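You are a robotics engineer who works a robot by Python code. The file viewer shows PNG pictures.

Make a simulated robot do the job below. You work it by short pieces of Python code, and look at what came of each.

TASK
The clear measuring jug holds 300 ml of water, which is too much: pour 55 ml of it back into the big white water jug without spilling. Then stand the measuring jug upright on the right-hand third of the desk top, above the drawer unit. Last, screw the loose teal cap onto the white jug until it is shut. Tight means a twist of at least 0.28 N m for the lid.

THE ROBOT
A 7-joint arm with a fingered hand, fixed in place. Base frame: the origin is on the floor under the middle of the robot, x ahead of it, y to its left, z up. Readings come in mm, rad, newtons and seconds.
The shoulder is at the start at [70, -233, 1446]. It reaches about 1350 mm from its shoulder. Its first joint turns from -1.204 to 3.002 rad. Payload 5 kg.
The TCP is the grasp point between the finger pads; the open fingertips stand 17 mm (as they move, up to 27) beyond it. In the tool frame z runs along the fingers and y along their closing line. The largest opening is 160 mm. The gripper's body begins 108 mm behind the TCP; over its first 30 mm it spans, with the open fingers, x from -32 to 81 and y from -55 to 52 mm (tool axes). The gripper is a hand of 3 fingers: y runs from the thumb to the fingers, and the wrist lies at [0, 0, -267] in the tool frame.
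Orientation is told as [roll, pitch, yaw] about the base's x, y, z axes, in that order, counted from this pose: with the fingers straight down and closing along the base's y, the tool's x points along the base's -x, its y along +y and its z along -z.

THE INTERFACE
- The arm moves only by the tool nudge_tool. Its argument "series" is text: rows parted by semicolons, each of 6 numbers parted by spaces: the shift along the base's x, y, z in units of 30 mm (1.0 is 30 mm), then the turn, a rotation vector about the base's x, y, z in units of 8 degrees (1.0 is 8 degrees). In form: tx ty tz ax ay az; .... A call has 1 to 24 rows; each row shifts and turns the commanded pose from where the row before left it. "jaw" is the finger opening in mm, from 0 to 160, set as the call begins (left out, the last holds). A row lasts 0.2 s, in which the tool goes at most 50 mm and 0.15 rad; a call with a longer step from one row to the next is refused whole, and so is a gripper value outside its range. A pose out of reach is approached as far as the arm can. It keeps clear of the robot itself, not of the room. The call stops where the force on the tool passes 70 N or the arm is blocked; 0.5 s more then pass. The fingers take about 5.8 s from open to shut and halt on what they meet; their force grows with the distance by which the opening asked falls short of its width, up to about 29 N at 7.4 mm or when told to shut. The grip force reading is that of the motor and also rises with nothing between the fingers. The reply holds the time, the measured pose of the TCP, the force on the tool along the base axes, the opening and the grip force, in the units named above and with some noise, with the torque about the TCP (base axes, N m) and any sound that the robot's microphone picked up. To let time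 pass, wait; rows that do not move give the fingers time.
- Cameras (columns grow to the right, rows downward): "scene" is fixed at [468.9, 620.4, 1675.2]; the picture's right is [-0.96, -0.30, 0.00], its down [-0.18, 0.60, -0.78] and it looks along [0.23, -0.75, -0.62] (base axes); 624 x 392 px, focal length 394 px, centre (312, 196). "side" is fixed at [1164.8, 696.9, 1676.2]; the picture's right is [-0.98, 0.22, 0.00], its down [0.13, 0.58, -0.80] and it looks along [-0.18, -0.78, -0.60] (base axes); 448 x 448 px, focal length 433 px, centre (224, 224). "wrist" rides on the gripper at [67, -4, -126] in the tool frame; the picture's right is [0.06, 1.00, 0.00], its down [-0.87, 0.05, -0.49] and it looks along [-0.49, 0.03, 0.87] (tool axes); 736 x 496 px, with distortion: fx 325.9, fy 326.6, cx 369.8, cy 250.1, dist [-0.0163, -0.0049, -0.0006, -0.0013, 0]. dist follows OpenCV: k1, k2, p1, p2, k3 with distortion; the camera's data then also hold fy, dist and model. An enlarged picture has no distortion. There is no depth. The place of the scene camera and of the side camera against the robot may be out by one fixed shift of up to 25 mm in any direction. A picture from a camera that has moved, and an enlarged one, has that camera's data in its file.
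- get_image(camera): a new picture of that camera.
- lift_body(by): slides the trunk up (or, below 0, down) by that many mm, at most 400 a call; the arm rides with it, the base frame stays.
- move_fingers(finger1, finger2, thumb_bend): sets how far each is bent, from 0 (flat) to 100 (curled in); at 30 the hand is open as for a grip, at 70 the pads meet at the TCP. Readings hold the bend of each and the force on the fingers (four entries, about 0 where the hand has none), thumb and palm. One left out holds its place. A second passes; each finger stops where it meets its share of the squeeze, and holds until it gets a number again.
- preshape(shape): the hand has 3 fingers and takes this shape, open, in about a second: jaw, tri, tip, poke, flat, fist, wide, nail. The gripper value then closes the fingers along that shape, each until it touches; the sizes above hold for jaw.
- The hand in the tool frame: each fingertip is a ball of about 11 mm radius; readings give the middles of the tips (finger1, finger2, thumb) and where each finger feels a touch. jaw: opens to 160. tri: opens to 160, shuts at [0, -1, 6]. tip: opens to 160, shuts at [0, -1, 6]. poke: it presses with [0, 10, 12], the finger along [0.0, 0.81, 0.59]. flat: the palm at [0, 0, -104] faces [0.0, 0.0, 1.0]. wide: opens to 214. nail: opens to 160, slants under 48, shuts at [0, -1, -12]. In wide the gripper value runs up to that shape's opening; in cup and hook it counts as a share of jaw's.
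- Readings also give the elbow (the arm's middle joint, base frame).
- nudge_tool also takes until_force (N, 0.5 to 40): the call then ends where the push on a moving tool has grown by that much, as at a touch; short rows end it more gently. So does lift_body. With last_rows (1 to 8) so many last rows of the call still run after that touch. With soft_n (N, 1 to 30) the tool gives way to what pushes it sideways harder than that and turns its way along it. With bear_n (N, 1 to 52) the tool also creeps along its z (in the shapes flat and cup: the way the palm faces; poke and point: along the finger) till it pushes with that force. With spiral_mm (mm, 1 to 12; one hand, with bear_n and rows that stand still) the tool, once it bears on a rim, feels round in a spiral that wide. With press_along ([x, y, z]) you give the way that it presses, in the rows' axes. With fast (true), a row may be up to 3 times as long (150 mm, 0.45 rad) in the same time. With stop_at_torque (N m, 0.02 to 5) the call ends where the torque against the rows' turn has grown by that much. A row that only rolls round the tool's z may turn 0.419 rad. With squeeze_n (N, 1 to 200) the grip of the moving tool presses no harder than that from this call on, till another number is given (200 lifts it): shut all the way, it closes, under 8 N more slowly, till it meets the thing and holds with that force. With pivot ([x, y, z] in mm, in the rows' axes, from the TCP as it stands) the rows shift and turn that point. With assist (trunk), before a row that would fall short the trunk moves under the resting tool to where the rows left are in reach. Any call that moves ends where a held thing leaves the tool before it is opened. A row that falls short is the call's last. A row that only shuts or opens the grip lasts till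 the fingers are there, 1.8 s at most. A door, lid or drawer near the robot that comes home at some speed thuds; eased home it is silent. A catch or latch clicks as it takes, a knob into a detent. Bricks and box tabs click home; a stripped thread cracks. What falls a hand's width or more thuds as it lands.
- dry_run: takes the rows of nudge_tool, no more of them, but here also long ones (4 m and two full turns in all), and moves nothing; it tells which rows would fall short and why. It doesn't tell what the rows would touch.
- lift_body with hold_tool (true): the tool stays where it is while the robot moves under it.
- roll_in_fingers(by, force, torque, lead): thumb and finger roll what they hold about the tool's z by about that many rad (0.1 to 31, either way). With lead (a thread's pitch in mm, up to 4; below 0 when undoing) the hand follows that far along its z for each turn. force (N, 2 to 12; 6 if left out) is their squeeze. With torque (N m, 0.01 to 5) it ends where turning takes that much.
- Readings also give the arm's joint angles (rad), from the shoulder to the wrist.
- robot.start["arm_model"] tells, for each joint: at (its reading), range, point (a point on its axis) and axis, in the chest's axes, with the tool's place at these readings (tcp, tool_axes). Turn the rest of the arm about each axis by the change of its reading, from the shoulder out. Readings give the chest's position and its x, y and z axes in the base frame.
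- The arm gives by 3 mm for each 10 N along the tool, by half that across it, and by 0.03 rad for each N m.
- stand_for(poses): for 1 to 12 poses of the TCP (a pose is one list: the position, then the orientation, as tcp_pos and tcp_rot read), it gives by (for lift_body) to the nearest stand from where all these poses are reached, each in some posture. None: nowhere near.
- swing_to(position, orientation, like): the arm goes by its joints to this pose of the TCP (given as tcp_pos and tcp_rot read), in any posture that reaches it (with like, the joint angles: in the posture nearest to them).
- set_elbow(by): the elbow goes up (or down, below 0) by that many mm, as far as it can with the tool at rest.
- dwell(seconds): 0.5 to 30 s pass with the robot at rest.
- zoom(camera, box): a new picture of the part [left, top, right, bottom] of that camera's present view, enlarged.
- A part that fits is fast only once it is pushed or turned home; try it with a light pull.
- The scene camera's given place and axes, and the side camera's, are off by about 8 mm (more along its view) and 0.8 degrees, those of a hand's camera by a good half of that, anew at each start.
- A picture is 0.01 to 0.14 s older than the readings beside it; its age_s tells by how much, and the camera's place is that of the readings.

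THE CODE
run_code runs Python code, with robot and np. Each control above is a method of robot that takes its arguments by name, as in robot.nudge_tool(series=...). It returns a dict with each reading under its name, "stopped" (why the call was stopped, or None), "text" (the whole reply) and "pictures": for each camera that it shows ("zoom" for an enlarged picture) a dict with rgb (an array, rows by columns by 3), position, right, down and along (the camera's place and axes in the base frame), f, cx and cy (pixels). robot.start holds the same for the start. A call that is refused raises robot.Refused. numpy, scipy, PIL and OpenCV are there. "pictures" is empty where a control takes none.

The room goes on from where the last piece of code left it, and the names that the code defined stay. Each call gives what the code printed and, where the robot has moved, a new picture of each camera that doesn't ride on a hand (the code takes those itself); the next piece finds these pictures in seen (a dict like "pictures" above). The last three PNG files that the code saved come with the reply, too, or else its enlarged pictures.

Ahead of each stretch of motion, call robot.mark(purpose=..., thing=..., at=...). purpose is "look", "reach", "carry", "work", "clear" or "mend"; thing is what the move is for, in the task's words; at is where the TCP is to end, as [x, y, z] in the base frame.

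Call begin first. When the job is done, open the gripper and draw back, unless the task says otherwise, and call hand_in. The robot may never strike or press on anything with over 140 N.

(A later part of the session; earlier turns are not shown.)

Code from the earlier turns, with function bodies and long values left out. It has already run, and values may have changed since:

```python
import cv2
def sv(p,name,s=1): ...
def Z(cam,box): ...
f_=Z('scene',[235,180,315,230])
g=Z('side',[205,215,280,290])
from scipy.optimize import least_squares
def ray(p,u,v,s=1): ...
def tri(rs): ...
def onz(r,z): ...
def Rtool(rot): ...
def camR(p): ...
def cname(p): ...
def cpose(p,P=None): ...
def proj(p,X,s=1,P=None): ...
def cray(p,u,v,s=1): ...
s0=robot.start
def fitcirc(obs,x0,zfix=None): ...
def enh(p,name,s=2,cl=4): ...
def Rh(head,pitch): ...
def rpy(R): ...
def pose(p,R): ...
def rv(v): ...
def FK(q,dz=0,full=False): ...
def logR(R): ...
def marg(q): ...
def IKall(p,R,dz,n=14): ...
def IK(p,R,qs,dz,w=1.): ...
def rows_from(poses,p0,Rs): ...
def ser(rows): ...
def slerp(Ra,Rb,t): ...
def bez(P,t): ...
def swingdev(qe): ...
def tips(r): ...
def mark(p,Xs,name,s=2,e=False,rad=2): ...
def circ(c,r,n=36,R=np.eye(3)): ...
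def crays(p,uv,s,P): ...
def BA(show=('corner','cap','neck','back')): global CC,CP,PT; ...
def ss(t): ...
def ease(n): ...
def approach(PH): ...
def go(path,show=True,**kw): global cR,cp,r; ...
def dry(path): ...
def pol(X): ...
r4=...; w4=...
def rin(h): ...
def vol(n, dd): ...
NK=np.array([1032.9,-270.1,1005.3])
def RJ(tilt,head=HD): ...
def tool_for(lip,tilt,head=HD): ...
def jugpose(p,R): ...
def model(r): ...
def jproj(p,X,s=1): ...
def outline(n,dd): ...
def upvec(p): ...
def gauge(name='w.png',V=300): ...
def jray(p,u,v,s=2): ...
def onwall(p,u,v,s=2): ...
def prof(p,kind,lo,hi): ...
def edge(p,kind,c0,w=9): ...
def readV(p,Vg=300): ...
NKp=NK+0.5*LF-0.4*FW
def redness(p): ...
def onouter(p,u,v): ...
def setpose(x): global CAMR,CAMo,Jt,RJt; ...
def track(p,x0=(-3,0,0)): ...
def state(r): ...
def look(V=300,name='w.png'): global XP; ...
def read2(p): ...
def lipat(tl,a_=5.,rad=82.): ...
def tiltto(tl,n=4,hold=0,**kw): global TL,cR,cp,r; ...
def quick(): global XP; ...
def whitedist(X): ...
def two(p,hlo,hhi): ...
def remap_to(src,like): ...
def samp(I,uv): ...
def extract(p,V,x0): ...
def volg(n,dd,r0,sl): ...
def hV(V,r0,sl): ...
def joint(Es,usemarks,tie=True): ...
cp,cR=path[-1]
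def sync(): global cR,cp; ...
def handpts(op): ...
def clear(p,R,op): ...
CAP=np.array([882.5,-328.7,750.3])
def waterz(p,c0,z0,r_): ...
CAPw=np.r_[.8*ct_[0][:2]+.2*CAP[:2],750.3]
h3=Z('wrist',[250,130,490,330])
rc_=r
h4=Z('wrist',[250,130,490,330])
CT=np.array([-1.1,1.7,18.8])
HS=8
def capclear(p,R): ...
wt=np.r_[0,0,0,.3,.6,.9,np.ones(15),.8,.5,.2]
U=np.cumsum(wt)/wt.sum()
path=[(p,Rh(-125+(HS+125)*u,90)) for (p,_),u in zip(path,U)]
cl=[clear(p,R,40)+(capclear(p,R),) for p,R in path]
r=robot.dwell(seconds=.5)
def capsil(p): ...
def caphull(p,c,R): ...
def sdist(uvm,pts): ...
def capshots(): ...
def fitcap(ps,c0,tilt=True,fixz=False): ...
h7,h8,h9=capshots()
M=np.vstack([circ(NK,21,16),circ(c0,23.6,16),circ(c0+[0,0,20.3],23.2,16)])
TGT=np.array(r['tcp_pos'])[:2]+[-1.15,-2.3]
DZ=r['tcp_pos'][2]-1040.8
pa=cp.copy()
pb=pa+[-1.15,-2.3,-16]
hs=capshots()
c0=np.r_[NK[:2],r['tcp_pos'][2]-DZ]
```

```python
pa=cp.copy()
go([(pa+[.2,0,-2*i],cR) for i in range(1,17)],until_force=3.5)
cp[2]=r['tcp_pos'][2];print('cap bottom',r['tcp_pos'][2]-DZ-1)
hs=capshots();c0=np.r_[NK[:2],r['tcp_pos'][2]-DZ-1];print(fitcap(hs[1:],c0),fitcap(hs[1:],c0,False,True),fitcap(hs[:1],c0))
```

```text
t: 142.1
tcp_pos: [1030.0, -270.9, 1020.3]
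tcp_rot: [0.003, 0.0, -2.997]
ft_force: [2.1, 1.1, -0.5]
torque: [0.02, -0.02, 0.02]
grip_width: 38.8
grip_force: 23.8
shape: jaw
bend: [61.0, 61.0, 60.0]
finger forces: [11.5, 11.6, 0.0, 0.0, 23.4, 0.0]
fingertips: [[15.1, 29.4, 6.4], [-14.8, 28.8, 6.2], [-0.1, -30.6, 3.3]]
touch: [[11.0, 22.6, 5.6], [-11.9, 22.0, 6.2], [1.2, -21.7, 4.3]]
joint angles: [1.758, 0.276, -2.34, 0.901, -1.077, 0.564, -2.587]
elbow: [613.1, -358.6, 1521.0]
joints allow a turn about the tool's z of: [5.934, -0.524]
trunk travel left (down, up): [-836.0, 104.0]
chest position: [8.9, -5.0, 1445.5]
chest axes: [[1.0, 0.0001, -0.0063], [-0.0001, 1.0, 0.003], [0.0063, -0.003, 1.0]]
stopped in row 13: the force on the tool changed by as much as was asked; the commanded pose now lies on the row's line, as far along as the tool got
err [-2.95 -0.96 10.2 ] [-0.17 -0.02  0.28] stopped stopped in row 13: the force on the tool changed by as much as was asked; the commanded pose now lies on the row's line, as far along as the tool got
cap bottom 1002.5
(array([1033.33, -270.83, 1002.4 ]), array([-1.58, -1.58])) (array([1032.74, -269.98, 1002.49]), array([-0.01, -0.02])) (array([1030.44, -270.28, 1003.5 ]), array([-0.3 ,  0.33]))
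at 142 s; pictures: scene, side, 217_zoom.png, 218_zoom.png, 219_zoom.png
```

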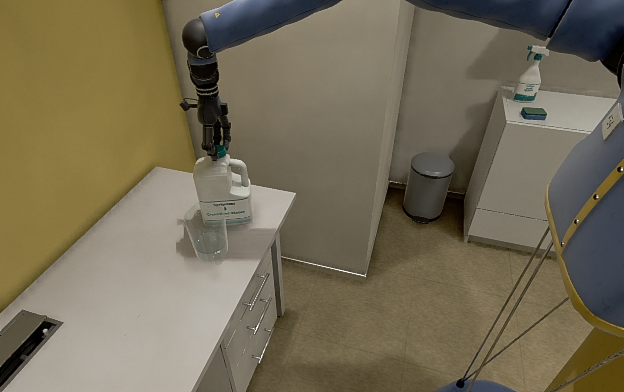

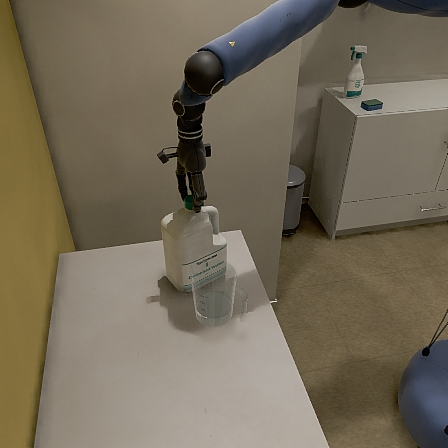

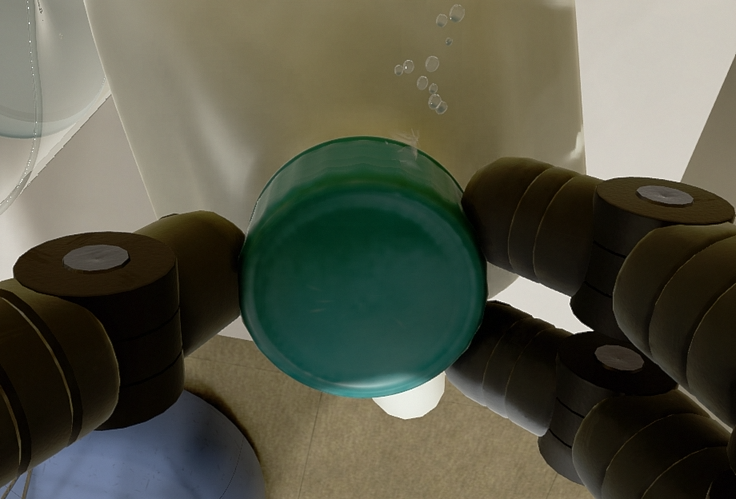

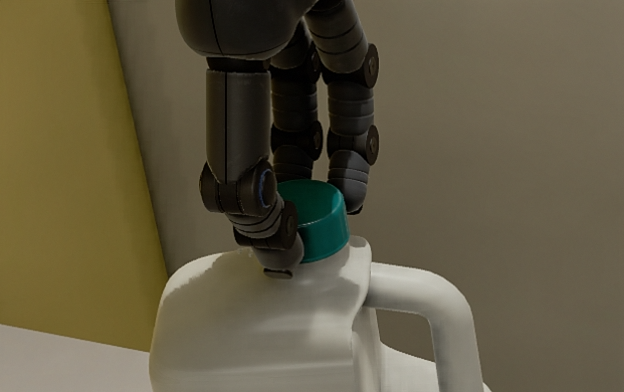

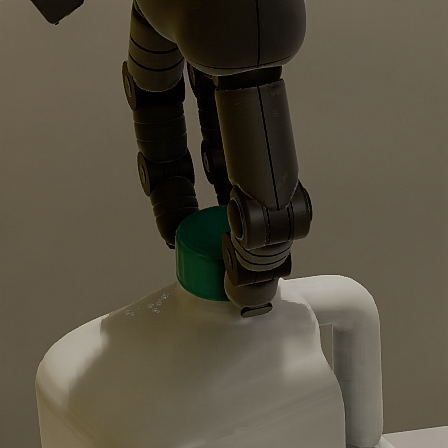

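```python
def yaw(r):return np.degrees(r['tcp_rot'][2])
def brief(r):print(r['t'],r['tcp_pos'],r['tcp_rot'],'F',r['ft_force'],'T',r['torque'],'q7',r['joint angles'][6],r['stopped'],[l for l in r['text'].split('\n') if ':' not in l or 'sound' in l])
def screw(steps,first=(0,0),**kw):
    global r
    pv=Rtool(r['tcp_rot'])@[.3,1.3,0]
    rows=[[0,0,0,0,0,-s_/8] for s_ in steps];rows[0][0]=first[0]/30;rows[0][1]=first[1]/30
    r=robot.nudge_tool(series=ser(rows),pivot=pv.tolist(),**kw);brief(r)
robot.mark(purpose='work',thing='screw the teal cap onto the white jug',at=[1031,-271,1016])
screw([2,5]+[8.3]*18,first=(.7,.3),bear_n=5,stop_at_torque=.22)
print(r['text']);hs=capshots()
```

```text
146.6 [1033.3, -272.8, 1018.7] [-0.003, 0.003, 0.555] F [1.2, -0.1, 4.3] T [0.02, -0.01, 0.02] q7 -0.168 None []
t: 146.6
tcp_pos: [1033.3, -272.8, 1018.7]
tcp_rot: [-0.003, 0.003, 0.555]
ft_force: [1.2, -0.1, 4.3]
torque: [0.02, -0.01, 0.02]
grip_width: 39.2
grip_force: 23.9
shape: jaw
bend: [61.0, 61.0, 60.0]
finger forces: [11.6, 12.6, 0.0, 0.1, 24.5, 0.1]
fingertips: [[15.1, 29.4, 6.4], [-14.8, 28.8, 6.2], [-0.1, -30.6, 3.3]]
touch: [[11.3, 21.4, 5.7], [-11.4, 22.6, 4.9], [1.7, -22.1, 4.3]]
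joint angles: [1.56, 0.318, -1.752, 0.695, -1.443, 0.127, -0.168]
elbow: [614.2, -373.8, 1434.0]
joints allow a turn about the tool's z of: [3.142, -3.316]
trunk travel left (down, up): [-836.0, 104.0]
chest position: [8.2, -5.1, 1445.5]
chest axes: [[1.0, 0.0, -0.0058], [0.0, 1.0, 0.0031], [0.0058, -0.0031, 1.0]]
at 147 s; pictures: scene, side, 222_zoom.png, 223_zoom.png, 224_zoom.png
```

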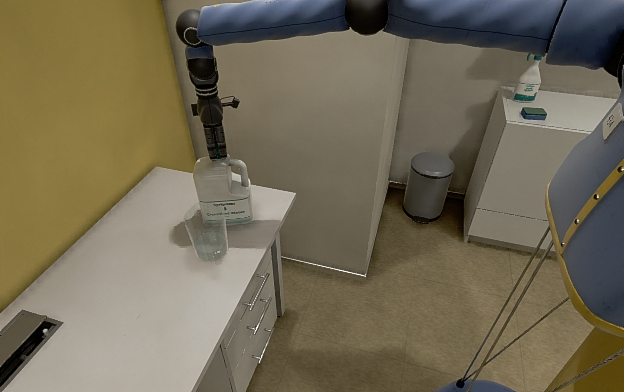

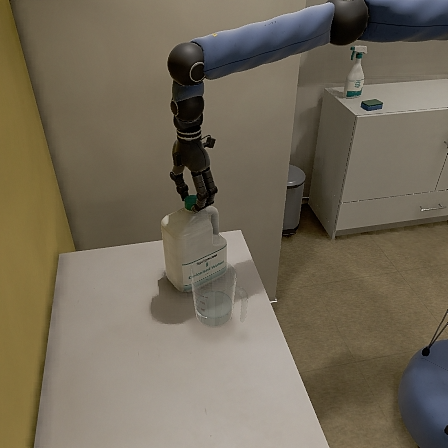

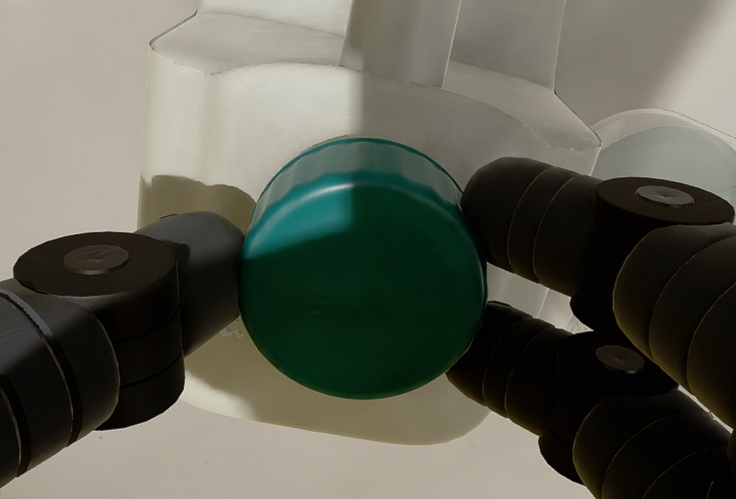

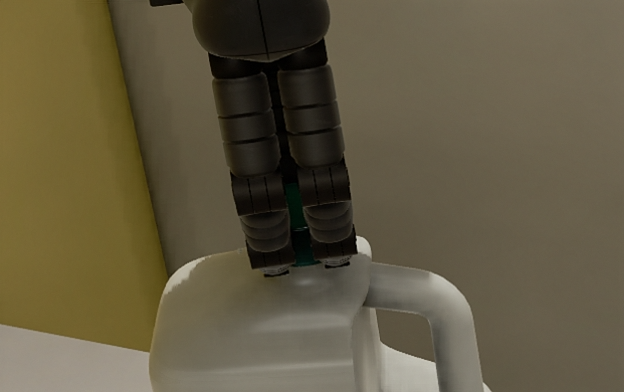

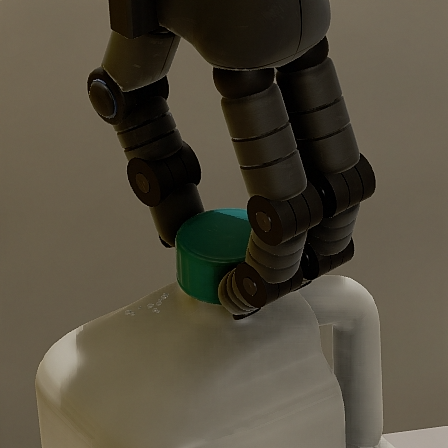

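```python
screw([4]+[7]*23,bear_n=6,stop_at_torque=.2)
print(r['text']);hs=capshots()
```

```text
150.3 [1030.6, -272.3, 1016.9] [0.002, 0.003, -1.224] F [0.2, 1.7, 1.5] T [-0.01, -0.05, -0.41] q7 1.587 stopped in row 17: the torque grew by the amount asked; the commanded pose is now the measured one []
t: 150.3
tcp_pos: [1030.6, -272.3, 1016.9]
tcp_rot: [0.002, 0.003, -1.224]
ft_force: [0.2, 1.7, 1.5]
torque: [-0.01, -0.05, -0.41]
grip_width: 39.1
grip_force: 23.7
shape: jaw
bend: [61.0, 61.0, 60.0]
finger forces: [10.3, 13.1, 0.0, 0.0, 22.2, 0.1]
fingertips: [[15.1, 29.4, 6.4], [-15.1, 28.1, 6.3], [-0.1, -30.6, 3.3]]
touch: [[10.7, 22.2, 5.9], [-12.2, 21.0, 5.6], [1.4, -22.1, 3.3]]
joint angles: [1.525, 0.333, -1.632, 0.695, -1.484, 0.03, 1.587]
elbow: [612.3, -382.1, 1418.7]
joints allow a turn about the tool's z of: [1.396, -5.061]
trunk travel left (down, up): [-836.0, 104.0]
chest position: [8.6, -5.1, 1445.4]
chest axes: [[1.0, 0.0002, -0.0061], [-0.0002, 1.0, 0.0032], [0.0061, -0.0032, 1.0]]
stopped in row 17: the torque grew by the amount asked; the commanded pose is now the measured one
at 150 s; pictures: scene, side, 227_zoom.png, 228_zoom.png, 229_zoom.png
```

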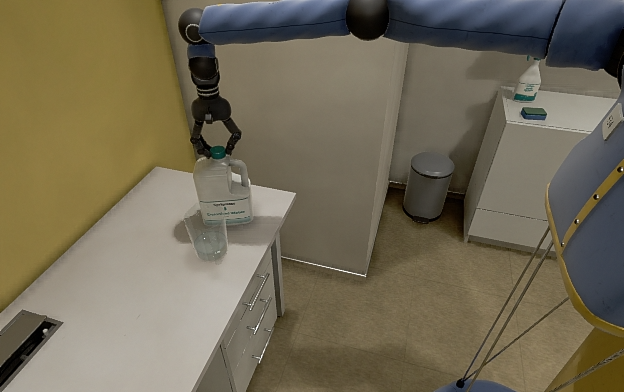

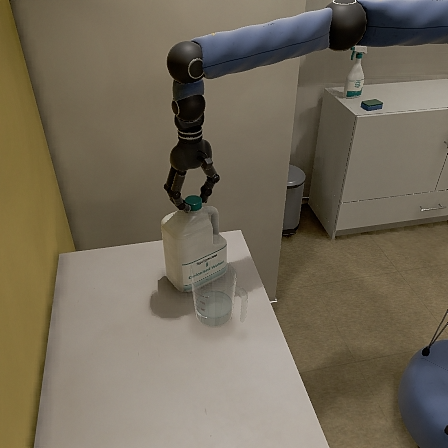

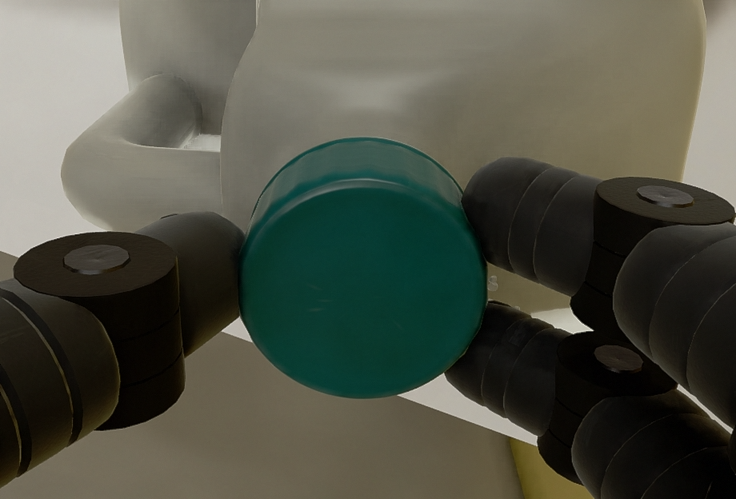

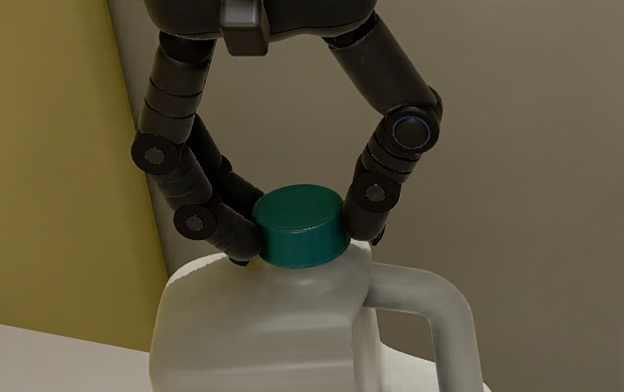

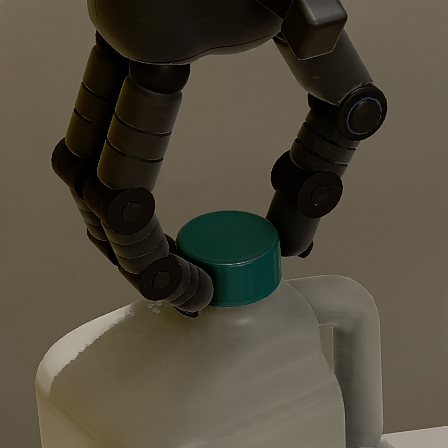

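```python
screw([1,1])
for i in range(10):
    if r['torque'][2]>=.42:break
    screw([1.0] if r['torque'][2]>.15 else [1,1])
r=robot.dwell(seconds=.5);brief(r)
hs=capshots()
```

```text
151.2 [1030.6, -272.2, 1016.9] [0.001, 0.003, -1.254] F [0.5, -0.2, -0.7] T [0.04, 0.0, -0.02] q7 1.648 None []
152.1 [1030.6, -272.2, 1017.0] [0.004, 0.006, -1.281] F [-0.4, -0.3, -0.7] T [-0.03, 0.01, 0.2] q7 1.689 None []
152.6 [1030.5, -272.1, 1017.0] [0.003, 0.005, -1.289] F [2.7, -1.0, -1.2] T [0.0, -0.03, 0.31] q7 1.714 None []
152.9 [1030.4, -272.1, 1017.0] [0.003, 0.006, -1.307] F [1.5, -1.7, -2.6] T [0.0, -0.03, 0.46] q7 1.728 None []
153.4 [1030.4, -272.0, 1017.0] [0.002, -0.002, -1.309] F [2.4, -0.7, -0.8] T [-0.01, -0.06, 0.48] q7 1.749 None []
at 153 s; pictures: scene, side, 236_zoom.png, 237_zoom.png, 238_zoom.png
```

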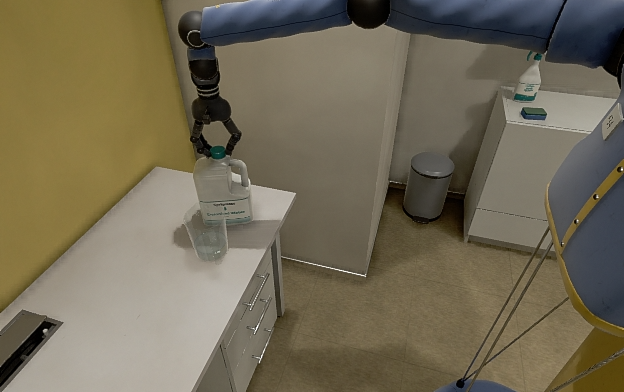

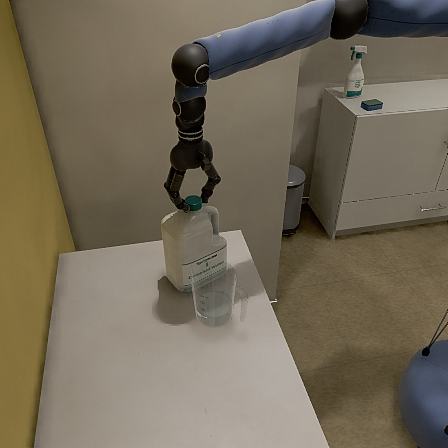

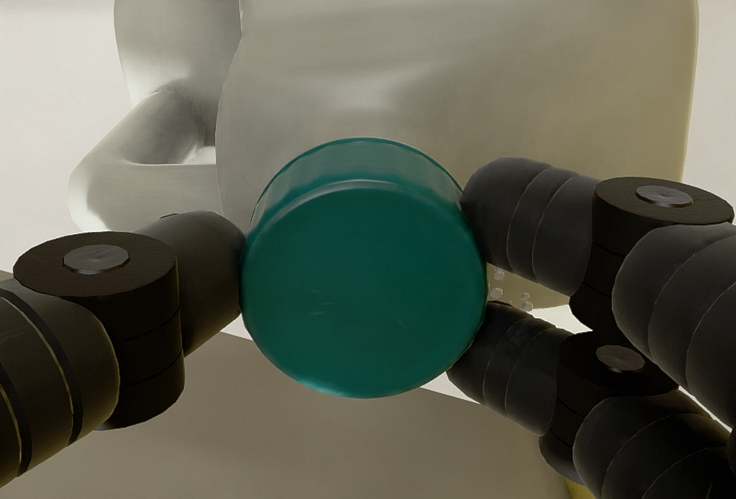

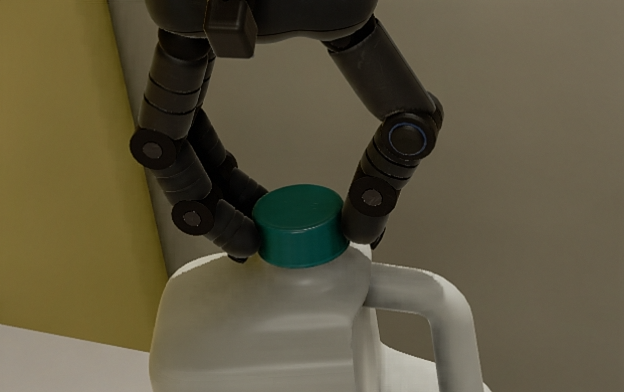

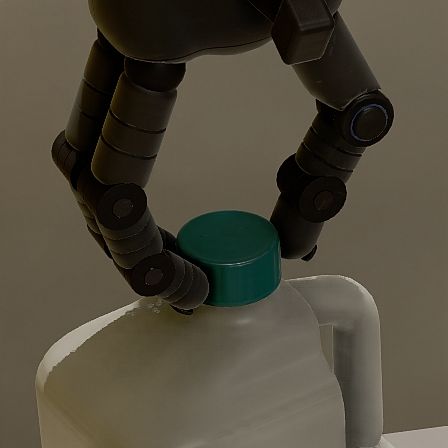

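```python
sync();pa,Ra=cp.copy(),cR.copy();END=np.array([860,-290,1125.])
path=[(pa,Ra)]*5+[(bez([pa,pa+[0,0,75],pa+[-60,-5,105],END],t),Ra) for t in ease(12)]
if dry(path):
    robot.mark(purpose='clear',thing='teal cap',at=END.tolist())
    go(path,jaw=85)
    e1=Z('scene',[185,125,265,180]);e2=Z('side',[155,175,230,250]);print(fitcap([e1,e2],np.r_[NK[:2],999]))
    sv(Z('scene',[150,135,310,295]),'a.png',2);sv(Z('side',[130,180,290,340]),'b.png',2);sv(e2,'w.png',2)
```

```text
every row is in reach
t: 159.0
tcp_pos: [860.3, -289.0, 1127.1]
tcp_rot: [0.002, -0.002, -1.322]
ft_force: [0.4, 0.0, -0.2]
torque: [0.01, 0.01, -0.02]
grip_width: 83.8
grip_force: 0.0
shape: jaw
bend: [49.0, 49.0, 49.0]
finger forces: [0.0, 0.0, 0.1, 0.0, 0.0, 0.1]
fingertips: [[14.8, 52.6, 6.4], [-15.4, 51.9, 6.7], [0.3, -54.0, 5.7]]
joint angles: [1.948, 0.62, -2.117, 1.553, -1.255, 0.3, 2.22]
elbow: [519.1, -532.9, 1604.1]
joints allow a turn about the tool's z of: [0.873, -5.236]
trunk travel left (down, up): [-836.0, 104.0]
chest position: [7.8, -6.2, 1445.4]
chest axes: [[1.0, 0.0, -0.0052], [0.0001, 1.0, 0.004], [0.0052, -0.004, 1.0]]
err [0.3 1.  2.1] [-0.    0.   -0.74] stopped None
(array([1033.02, -270.38,  999.57]), array([-1.31, -0.82]))
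at 159 s; pictures: scene, side, a.png, b.png, w.png
```

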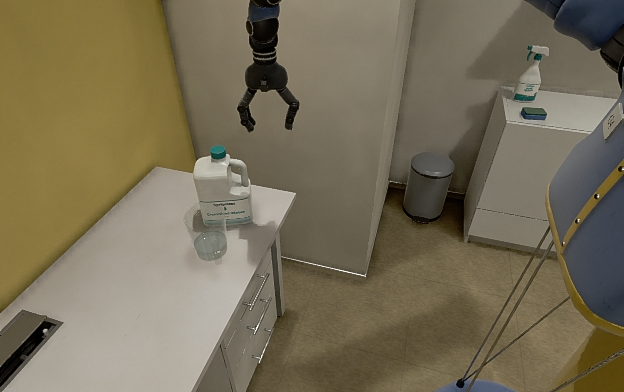

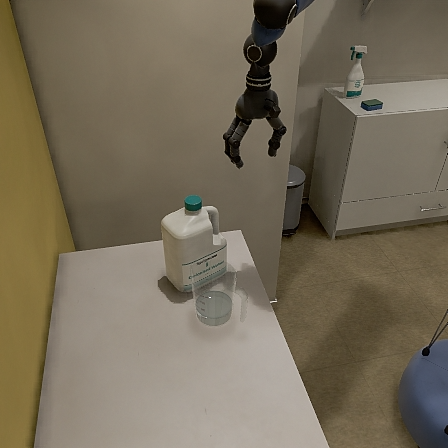

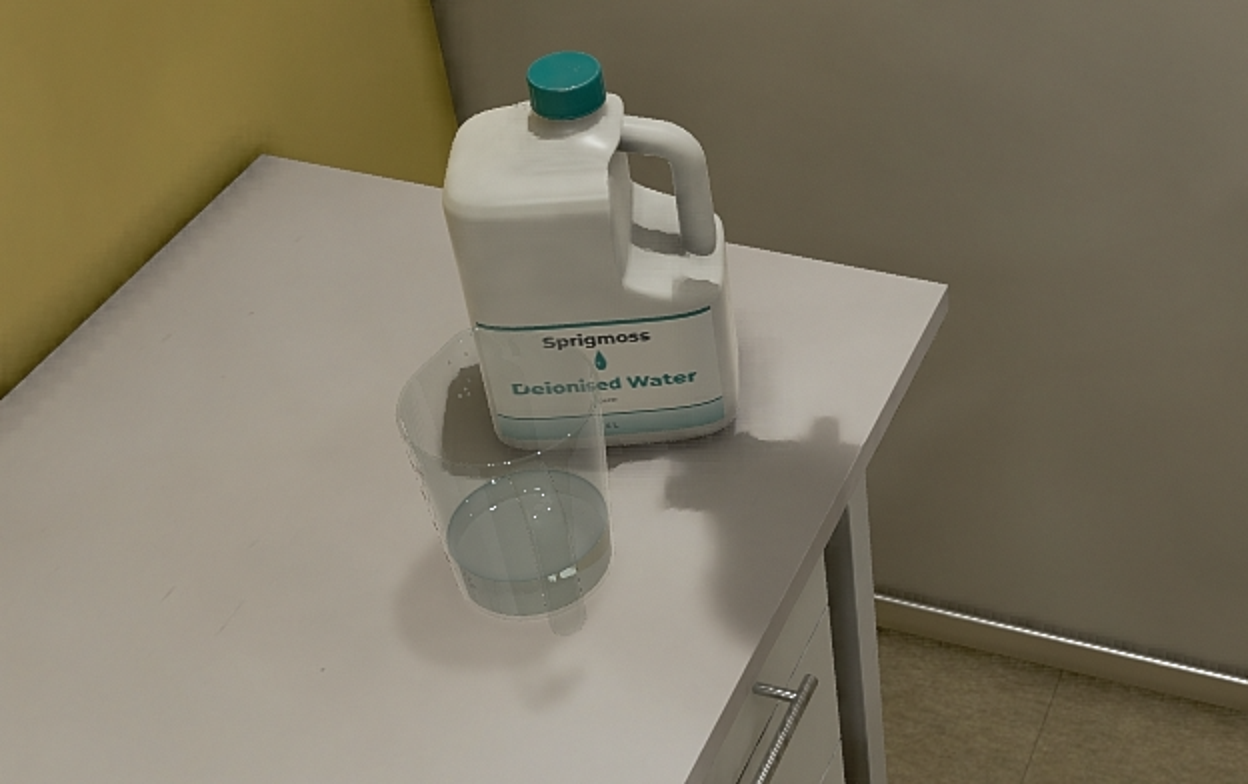

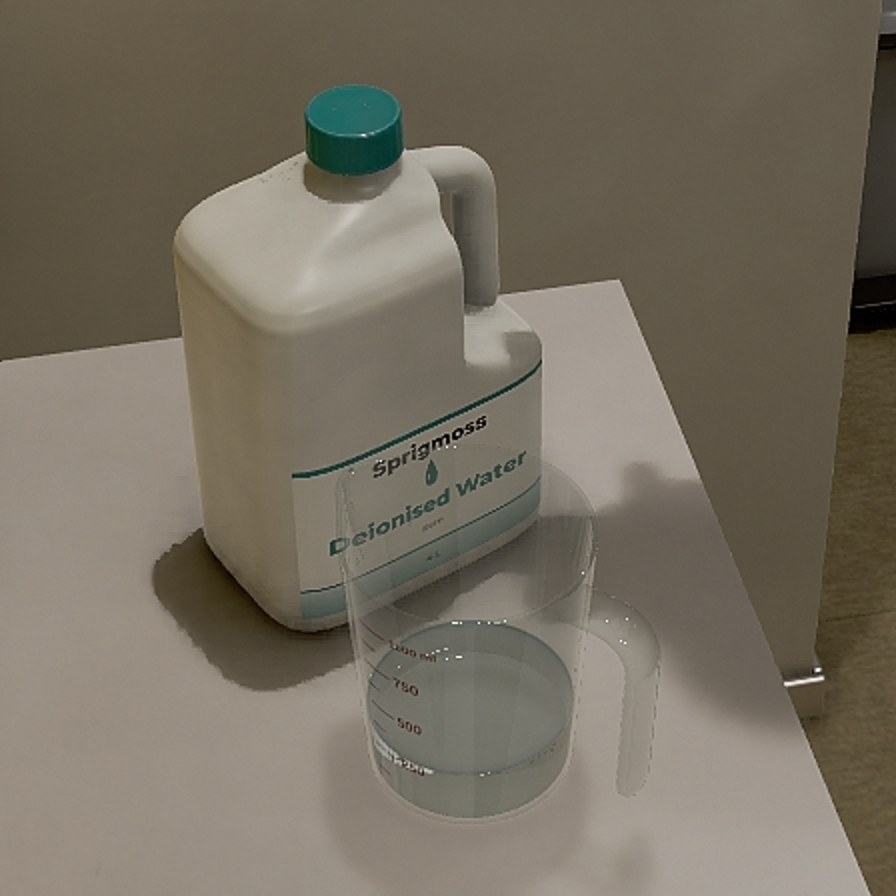

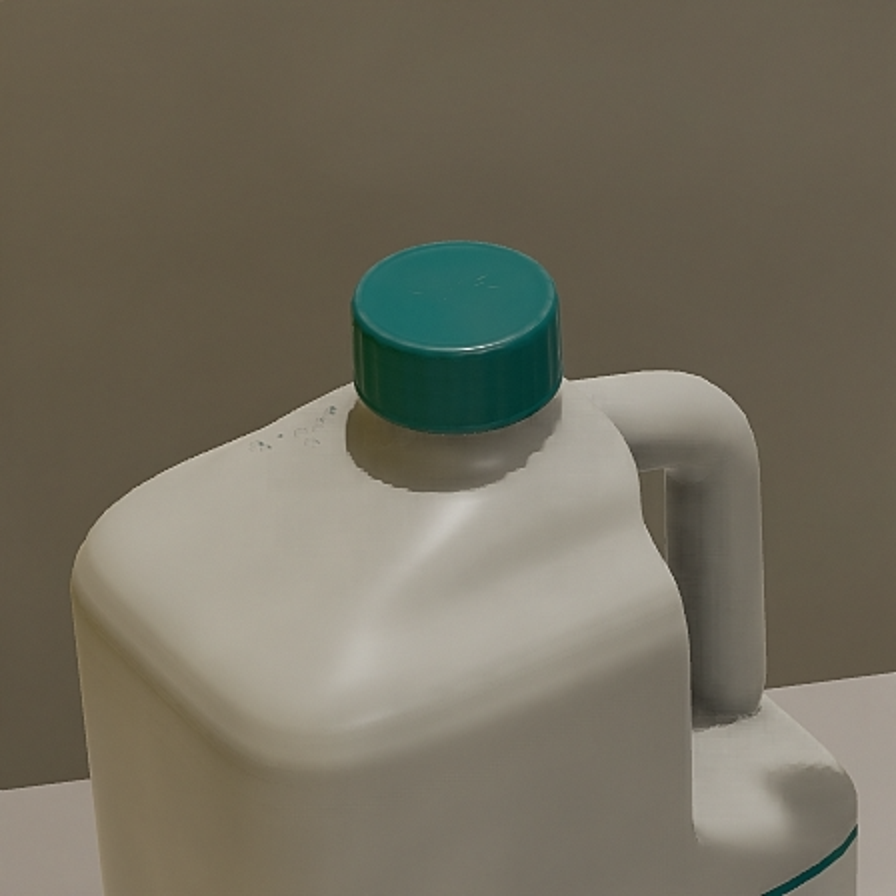

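Request:
hand_in()

```text
Handed in.
```

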